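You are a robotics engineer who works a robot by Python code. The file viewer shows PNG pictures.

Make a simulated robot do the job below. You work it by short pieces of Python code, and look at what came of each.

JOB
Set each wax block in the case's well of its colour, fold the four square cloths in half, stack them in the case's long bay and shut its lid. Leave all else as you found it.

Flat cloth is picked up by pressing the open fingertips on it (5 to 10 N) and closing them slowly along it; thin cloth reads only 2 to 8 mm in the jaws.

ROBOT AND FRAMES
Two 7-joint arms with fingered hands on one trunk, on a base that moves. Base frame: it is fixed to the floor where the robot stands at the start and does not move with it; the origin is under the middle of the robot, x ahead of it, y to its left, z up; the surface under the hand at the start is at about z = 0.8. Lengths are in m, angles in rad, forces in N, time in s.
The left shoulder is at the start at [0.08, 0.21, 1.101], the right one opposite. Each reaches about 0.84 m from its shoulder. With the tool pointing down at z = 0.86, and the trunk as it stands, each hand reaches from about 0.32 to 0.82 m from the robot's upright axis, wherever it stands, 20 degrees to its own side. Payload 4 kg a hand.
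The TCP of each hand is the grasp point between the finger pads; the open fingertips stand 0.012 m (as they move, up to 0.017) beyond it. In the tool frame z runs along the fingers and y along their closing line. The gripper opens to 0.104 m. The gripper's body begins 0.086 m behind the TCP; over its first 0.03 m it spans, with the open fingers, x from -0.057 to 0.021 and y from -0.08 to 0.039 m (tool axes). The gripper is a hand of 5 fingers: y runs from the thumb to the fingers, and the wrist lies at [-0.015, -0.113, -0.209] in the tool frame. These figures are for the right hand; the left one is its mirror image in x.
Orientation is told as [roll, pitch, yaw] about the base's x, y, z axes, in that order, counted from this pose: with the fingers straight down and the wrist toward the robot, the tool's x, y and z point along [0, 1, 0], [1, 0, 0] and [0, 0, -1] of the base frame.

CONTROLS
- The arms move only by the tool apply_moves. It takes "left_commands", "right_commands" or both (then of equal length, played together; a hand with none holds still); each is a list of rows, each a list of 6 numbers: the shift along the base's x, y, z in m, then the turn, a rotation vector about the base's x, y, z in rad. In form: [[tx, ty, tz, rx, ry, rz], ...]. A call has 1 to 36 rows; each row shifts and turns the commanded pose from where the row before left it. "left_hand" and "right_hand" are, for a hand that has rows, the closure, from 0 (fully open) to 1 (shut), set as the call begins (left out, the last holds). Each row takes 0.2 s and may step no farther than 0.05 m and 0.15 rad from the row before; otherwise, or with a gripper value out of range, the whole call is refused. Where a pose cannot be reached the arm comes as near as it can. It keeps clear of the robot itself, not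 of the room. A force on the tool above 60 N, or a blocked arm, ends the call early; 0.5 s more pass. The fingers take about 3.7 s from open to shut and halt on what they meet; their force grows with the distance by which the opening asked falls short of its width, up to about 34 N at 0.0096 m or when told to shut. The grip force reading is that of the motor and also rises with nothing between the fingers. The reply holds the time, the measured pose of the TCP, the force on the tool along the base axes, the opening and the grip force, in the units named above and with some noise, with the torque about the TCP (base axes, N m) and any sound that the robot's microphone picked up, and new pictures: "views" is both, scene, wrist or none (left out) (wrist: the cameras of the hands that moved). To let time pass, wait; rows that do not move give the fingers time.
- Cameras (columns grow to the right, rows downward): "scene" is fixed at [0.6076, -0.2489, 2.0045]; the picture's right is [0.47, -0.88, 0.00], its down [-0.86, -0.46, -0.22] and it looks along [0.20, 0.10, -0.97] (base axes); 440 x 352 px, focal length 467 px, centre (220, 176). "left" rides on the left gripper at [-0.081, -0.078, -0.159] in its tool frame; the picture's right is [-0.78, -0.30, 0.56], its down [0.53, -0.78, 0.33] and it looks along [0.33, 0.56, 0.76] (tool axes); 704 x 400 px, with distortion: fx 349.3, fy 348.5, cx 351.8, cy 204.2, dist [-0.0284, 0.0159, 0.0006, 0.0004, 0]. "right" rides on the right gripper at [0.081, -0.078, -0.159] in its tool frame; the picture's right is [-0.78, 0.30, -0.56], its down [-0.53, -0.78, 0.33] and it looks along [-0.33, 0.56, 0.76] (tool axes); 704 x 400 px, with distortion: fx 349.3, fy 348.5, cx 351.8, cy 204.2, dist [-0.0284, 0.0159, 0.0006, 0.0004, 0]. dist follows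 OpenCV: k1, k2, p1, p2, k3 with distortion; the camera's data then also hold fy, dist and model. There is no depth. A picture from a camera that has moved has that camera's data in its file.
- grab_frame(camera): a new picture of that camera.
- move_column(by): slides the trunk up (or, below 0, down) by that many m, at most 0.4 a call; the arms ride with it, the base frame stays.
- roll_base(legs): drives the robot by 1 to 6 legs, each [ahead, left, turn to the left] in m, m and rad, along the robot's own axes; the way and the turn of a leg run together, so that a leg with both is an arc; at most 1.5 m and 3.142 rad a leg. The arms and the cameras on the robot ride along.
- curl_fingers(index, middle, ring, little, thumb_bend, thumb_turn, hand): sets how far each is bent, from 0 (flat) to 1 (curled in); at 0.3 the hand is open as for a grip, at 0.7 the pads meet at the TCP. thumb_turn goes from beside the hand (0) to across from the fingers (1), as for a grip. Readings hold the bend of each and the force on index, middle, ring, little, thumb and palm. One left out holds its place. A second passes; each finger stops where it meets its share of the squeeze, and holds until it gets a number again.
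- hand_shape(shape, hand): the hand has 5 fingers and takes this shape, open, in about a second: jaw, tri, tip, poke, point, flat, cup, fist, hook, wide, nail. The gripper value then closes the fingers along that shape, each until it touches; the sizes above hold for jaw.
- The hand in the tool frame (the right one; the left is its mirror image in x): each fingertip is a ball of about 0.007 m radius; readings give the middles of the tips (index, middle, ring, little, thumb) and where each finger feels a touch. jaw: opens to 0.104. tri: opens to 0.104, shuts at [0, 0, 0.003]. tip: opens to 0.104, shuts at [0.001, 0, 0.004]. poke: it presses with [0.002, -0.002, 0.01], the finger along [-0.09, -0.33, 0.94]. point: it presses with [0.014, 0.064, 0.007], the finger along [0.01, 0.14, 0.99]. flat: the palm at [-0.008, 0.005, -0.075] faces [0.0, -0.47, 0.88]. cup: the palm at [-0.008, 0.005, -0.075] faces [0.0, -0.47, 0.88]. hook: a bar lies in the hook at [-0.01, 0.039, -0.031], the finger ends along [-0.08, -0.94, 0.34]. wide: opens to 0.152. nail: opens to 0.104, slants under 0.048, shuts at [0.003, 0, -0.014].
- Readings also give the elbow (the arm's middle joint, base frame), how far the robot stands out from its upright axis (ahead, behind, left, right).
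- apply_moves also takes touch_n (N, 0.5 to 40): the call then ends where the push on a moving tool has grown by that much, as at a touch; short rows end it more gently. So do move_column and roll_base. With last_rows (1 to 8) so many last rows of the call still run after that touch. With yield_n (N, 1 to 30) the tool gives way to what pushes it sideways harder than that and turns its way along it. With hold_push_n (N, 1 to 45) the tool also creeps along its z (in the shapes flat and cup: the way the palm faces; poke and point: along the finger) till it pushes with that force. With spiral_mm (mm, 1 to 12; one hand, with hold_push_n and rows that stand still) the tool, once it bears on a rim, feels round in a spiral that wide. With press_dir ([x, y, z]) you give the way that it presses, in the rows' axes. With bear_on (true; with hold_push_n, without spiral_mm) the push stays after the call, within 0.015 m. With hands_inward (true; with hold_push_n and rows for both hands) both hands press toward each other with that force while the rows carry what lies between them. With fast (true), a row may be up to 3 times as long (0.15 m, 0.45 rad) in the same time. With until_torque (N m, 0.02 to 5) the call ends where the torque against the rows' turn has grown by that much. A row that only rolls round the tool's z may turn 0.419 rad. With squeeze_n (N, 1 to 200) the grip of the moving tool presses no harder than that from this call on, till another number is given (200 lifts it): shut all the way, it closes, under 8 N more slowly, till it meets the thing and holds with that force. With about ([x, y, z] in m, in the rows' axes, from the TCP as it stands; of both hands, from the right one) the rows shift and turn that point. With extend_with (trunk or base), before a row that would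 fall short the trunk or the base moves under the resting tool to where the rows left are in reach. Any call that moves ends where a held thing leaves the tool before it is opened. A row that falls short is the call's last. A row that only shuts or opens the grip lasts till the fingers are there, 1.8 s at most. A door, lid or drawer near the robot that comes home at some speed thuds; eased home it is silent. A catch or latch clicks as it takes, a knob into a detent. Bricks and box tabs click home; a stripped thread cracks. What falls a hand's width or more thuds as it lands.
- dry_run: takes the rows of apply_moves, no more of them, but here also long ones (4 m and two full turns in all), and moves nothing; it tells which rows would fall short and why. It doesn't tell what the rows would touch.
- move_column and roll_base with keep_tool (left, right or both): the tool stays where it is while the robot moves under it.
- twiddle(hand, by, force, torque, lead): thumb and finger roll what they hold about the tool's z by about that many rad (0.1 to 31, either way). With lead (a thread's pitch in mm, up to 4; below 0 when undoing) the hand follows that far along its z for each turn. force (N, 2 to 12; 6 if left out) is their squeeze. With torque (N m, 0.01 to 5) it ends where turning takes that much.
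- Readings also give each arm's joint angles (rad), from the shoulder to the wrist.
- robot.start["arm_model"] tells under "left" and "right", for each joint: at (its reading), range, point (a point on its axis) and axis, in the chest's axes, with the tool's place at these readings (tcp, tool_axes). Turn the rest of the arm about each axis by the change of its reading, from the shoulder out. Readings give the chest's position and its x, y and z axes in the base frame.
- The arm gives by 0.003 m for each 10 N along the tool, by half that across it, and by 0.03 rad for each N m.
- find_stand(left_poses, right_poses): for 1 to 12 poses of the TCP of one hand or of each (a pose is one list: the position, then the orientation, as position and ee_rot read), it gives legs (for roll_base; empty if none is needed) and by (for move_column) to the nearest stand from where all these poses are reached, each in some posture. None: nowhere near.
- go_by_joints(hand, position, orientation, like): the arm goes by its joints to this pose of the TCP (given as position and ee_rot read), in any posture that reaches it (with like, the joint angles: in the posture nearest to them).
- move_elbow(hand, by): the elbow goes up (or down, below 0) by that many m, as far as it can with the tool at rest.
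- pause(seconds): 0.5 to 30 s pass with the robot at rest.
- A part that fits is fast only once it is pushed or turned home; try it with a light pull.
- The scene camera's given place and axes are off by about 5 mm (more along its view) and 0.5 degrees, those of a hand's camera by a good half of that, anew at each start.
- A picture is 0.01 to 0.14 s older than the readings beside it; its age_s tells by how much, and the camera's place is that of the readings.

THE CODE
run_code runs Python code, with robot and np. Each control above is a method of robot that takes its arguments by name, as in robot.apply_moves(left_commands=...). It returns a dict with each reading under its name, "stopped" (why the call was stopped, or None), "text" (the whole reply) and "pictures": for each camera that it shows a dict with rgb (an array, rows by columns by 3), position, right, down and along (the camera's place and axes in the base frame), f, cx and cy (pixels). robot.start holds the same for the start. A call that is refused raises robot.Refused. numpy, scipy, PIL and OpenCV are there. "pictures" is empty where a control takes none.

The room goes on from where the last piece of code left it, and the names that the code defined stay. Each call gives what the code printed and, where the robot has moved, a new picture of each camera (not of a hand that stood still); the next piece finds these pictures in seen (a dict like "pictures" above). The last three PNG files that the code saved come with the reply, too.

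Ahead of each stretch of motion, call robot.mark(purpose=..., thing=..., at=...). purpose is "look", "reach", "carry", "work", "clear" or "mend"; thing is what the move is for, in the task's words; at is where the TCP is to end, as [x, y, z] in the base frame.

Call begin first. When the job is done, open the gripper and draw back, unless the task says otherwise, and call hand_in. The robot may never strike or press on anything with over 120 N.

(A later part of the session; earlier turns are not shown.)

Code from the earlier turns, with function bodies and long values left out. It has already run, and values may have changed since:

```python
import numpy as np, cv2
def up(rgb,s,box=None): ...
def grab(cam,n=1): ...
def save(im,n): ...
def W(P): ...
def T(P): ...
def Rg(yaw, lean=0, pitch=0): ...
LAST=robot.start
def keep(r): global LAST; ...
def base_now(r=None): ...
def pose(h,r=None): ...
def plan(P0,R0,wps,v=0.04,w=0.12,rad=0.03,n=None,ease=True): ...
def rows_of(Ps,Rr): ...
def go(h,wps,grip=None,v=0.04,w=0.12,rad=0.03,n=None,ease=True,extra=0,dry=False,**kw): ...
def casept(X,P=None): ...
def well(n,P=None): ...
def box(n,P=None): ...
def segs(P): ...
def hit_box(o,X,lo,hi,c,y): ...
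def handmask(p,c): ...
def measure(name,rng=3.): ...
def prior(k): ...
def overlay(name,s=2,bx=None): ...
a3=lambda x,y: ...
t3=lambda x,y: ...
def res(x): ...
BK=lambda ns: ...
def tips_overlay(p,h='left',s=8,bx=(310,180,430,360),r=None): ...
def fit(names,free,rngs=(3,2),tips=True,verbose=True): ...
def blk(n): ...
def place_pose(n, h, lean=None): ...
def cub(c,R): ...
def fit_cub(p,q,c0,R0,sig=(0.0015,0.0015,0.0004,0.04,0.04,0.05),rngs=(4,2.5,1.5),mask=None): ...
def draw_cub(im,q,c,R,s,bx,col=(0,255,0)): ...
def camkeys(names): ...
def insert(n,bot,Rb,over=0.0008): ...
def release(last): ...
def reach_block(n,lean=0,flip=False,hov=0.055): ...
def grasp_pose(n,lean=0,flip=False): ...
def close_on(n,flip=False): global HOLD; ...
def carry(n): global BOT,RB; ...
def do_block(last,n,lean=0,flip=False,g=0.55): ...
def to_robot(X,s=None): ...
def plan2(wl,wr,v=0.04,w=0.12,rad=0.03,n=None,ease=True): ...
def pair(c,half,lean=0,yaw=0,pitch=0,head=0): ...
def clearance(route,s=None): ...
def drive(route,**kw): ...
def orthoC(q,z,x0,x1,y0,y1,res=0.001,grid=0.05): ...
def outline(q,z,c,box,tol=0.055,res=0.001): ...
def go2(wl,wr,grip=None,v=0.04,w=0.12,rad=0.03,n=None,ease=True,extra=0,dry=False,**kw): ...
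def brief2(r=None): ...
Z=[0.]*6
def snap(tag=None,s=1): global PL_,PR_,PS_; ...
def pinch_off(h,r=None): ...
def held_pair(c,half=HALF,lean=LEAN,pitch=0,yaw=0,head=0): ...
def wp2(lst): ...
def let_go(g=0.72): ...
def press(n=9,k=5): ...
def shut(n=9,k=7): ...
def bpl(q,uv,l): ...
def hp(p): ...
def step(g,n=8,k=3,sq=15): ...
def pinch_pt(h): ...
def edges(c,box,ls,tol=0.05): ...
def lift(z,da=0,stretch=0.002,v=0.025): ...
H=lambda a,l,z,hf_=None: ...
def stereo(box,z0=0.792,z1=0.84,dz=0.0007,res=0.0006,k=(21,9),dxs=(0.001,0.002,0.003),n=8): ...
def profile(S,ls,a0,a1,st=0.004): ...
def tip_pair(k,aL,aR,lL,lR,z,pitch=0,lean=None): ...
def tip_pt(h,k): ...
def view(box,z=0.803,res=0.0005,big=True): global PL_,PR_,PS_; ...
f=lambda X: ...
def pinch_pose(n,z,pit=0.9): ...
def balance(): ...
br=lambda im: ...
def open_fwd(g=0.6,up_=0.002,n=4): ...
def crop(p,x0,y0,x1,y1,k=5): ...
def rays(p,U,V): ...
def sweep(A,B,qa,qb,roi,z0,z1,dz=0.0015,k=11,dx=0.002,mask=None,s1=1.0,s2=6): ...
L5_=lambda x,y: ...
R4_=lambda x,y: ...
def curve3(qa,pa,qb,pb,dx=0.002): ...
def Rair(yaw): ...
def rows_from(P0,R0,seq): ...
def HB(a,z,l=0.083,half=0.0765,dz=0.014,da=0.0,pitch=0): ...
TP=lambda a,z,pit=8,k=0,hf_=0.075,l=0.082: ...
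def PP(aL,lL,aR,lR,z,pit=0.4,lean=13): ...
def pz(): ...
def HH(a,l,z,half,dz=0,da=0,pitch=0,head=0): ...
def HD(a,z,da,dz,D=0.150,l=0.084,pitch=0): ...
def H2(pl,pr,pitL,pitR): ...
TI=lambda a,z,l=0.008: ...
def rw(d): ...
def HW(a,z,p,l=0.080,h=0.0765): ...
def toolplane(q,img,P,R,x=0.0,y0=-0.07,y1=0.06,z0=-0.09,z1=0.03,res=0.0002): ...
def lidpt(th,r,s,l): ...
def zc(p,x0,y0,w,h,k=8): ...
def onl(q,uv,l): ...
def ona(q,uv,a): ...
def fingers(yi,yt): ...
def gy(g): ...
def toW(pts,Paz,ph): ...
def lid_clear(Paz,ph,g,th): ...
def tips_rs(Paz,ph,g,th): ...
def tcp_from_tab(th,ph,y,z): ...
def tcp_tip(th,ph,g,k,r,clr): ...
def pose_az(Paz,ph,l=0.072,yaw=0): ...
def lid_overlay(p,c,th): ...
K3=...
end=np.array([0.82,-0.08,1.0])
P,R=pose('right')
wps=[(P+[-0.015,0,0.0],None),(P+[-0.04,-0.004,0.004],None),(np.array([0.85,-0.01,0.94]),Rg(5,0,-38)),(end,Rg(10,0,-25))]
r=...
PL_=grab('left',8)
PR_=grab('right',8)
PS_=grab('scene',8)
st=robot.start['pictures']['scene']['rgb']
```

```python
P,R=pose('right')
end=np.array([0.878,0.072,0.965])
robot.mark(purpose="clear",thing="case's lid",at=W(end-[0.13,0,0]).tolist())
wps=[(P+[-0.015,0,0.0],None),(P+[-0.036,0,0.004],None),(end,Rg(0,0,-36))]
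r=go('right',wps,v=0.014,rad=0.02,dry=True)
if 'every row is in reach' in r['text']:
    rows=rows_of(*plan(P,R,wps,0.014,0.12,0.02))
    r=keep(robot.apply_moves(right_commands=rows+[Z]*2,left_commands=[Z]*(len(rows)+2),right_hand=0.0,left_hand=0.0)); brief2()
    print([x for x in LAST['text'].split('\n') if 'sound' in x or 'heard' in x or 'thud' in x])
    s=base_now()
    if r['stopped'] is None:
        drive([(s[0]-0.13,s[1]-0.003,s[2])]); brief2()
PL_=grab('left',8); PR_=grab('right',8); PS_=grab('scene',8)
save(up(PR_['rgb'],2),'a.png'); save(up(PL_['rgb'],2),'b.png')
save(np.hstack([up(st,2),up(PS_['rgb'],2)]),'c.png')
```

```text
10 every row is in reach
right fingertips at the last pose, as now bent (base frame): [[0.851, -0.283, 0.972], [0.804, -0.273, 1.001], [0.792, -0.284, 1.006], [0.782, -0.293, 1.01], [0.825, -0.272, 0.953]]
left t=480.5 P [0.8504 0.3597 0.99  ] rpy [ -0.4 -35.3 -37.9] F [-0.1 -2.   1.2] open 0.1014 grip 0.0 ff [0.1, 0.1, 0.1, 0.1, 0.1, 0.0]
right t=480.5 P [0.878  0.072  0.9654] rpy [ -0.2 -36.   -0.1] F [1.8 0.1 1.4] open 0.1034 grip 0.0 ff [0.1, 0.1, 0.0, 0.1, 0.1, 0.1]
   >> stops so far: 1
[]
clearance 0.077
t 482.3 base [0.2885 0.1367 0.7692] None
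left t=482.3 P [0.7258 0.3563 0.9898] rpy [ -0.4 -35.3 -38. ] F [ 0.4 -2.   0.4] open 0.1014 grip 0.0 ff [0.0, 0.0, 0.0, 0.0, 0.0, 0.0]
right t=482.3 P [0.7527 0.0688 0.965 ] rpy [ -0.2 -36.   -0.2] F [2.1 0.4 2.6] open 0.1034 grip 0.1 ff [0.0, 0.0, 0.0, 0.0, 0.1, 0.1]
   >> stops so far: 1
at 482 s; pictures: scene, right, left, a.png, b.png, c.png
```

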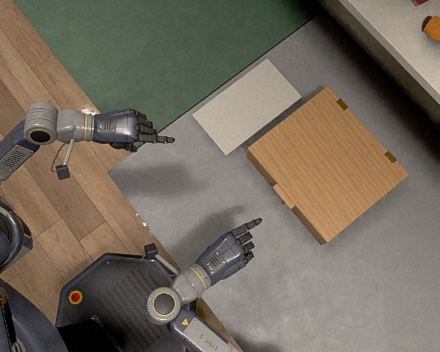

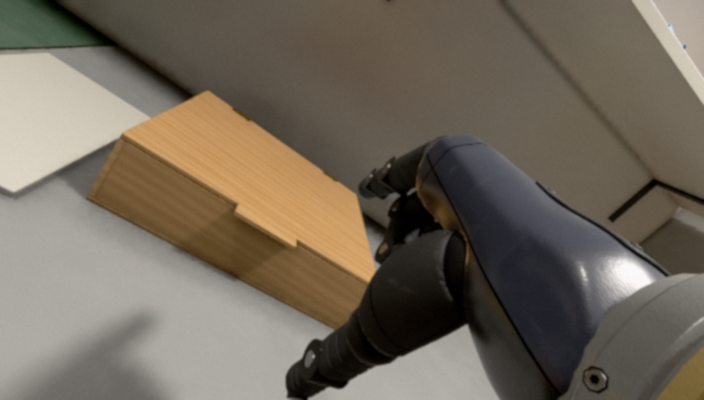

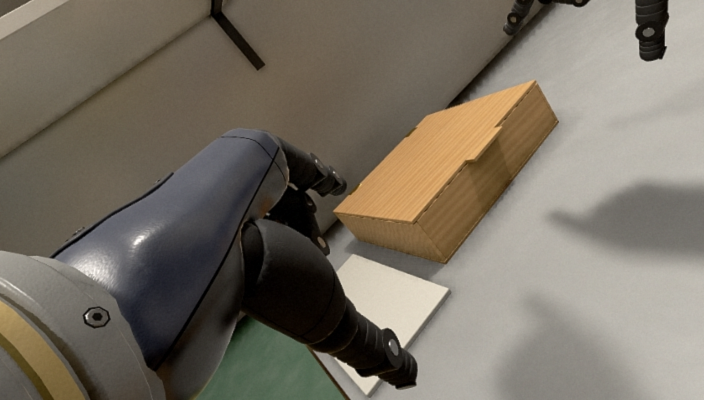

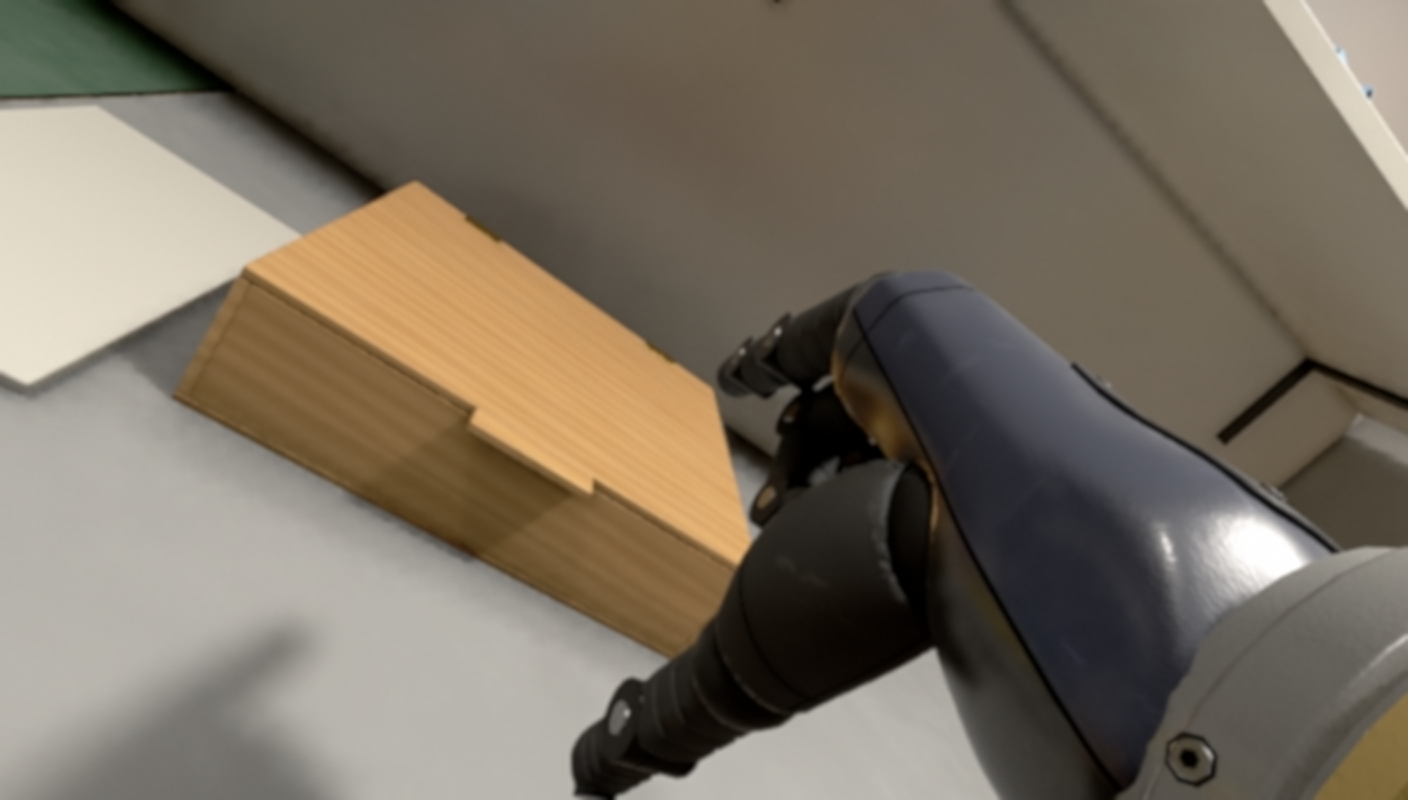

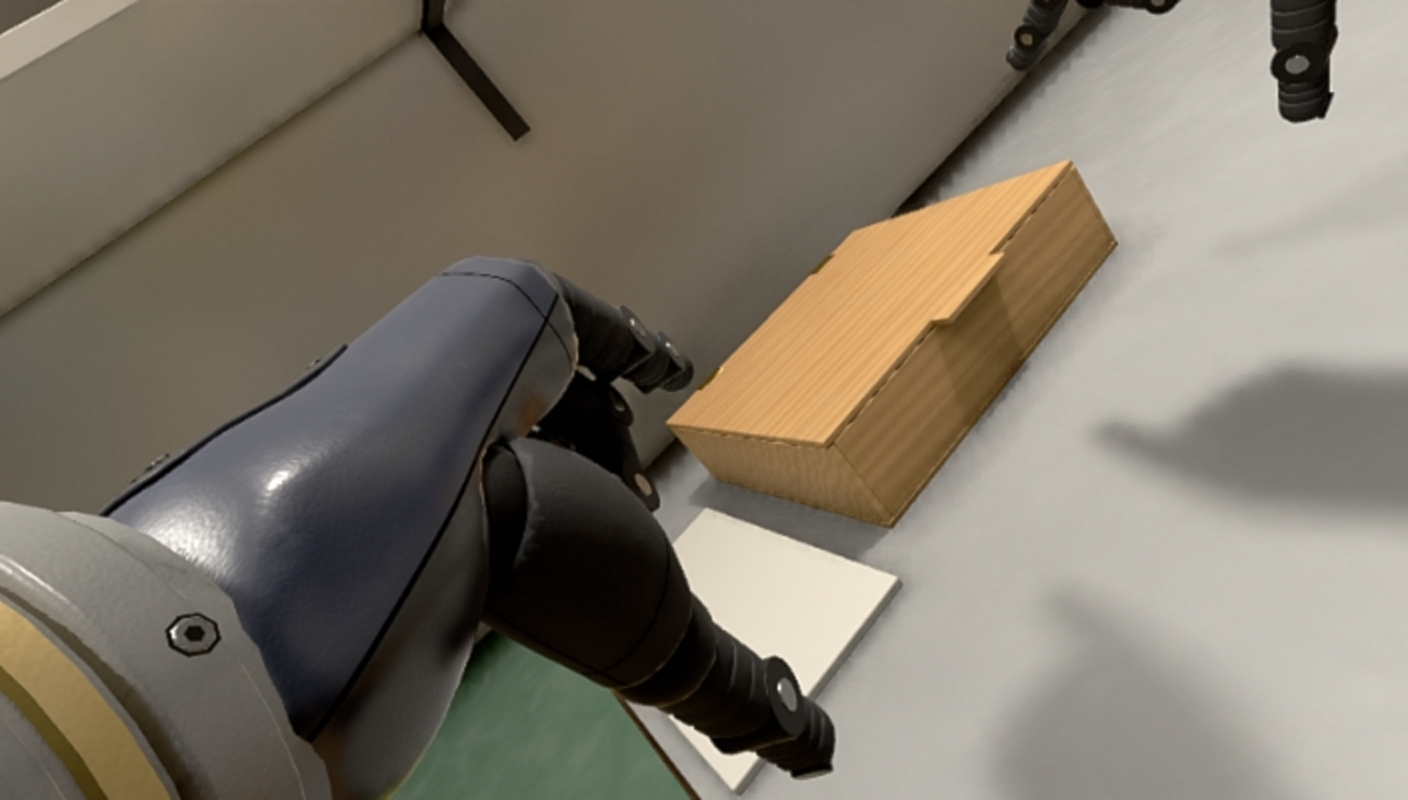

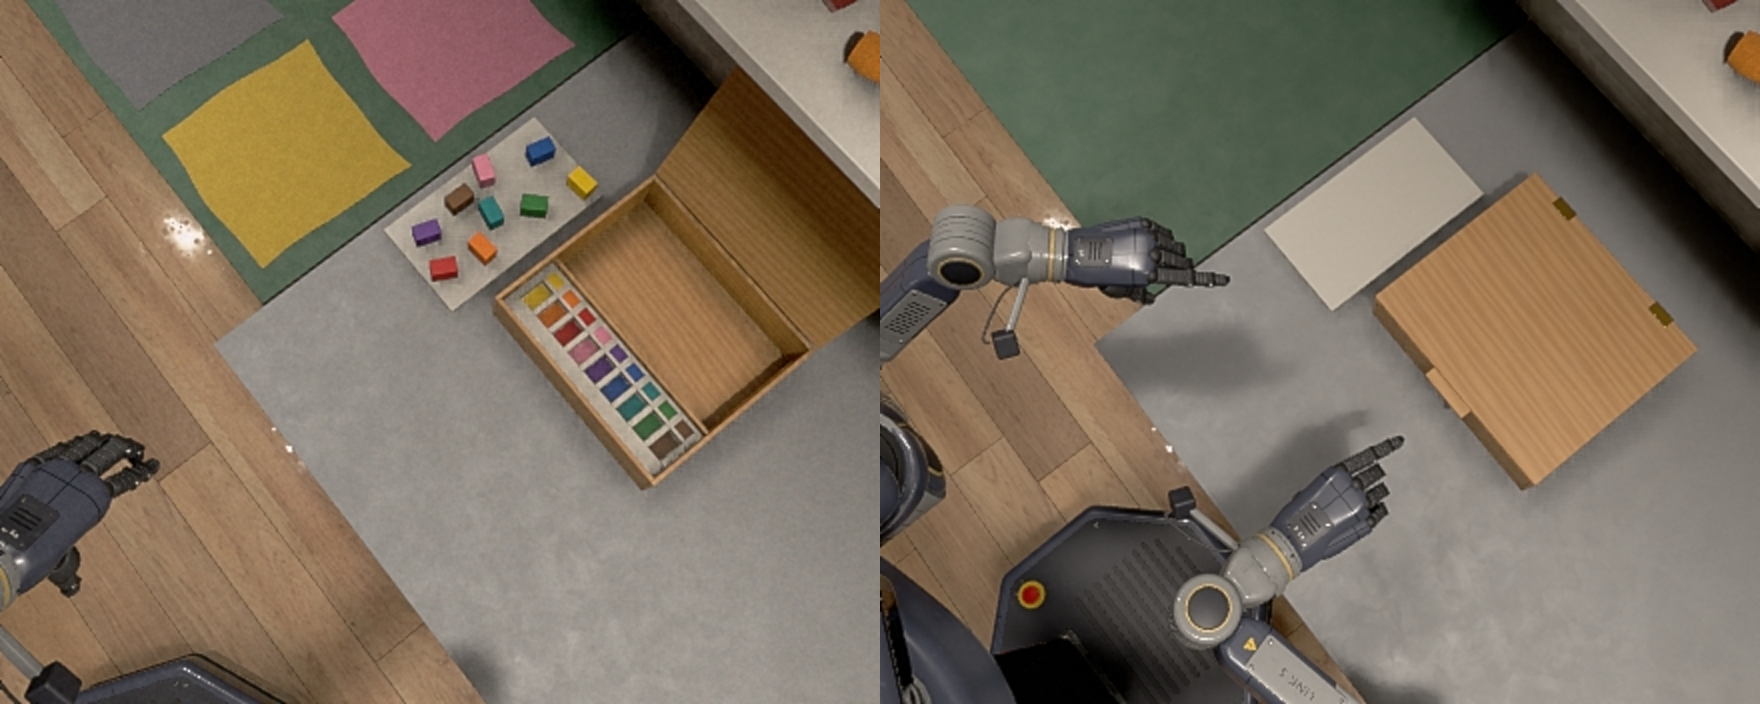

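Request:
hand_in()

```text
Handed in.
```

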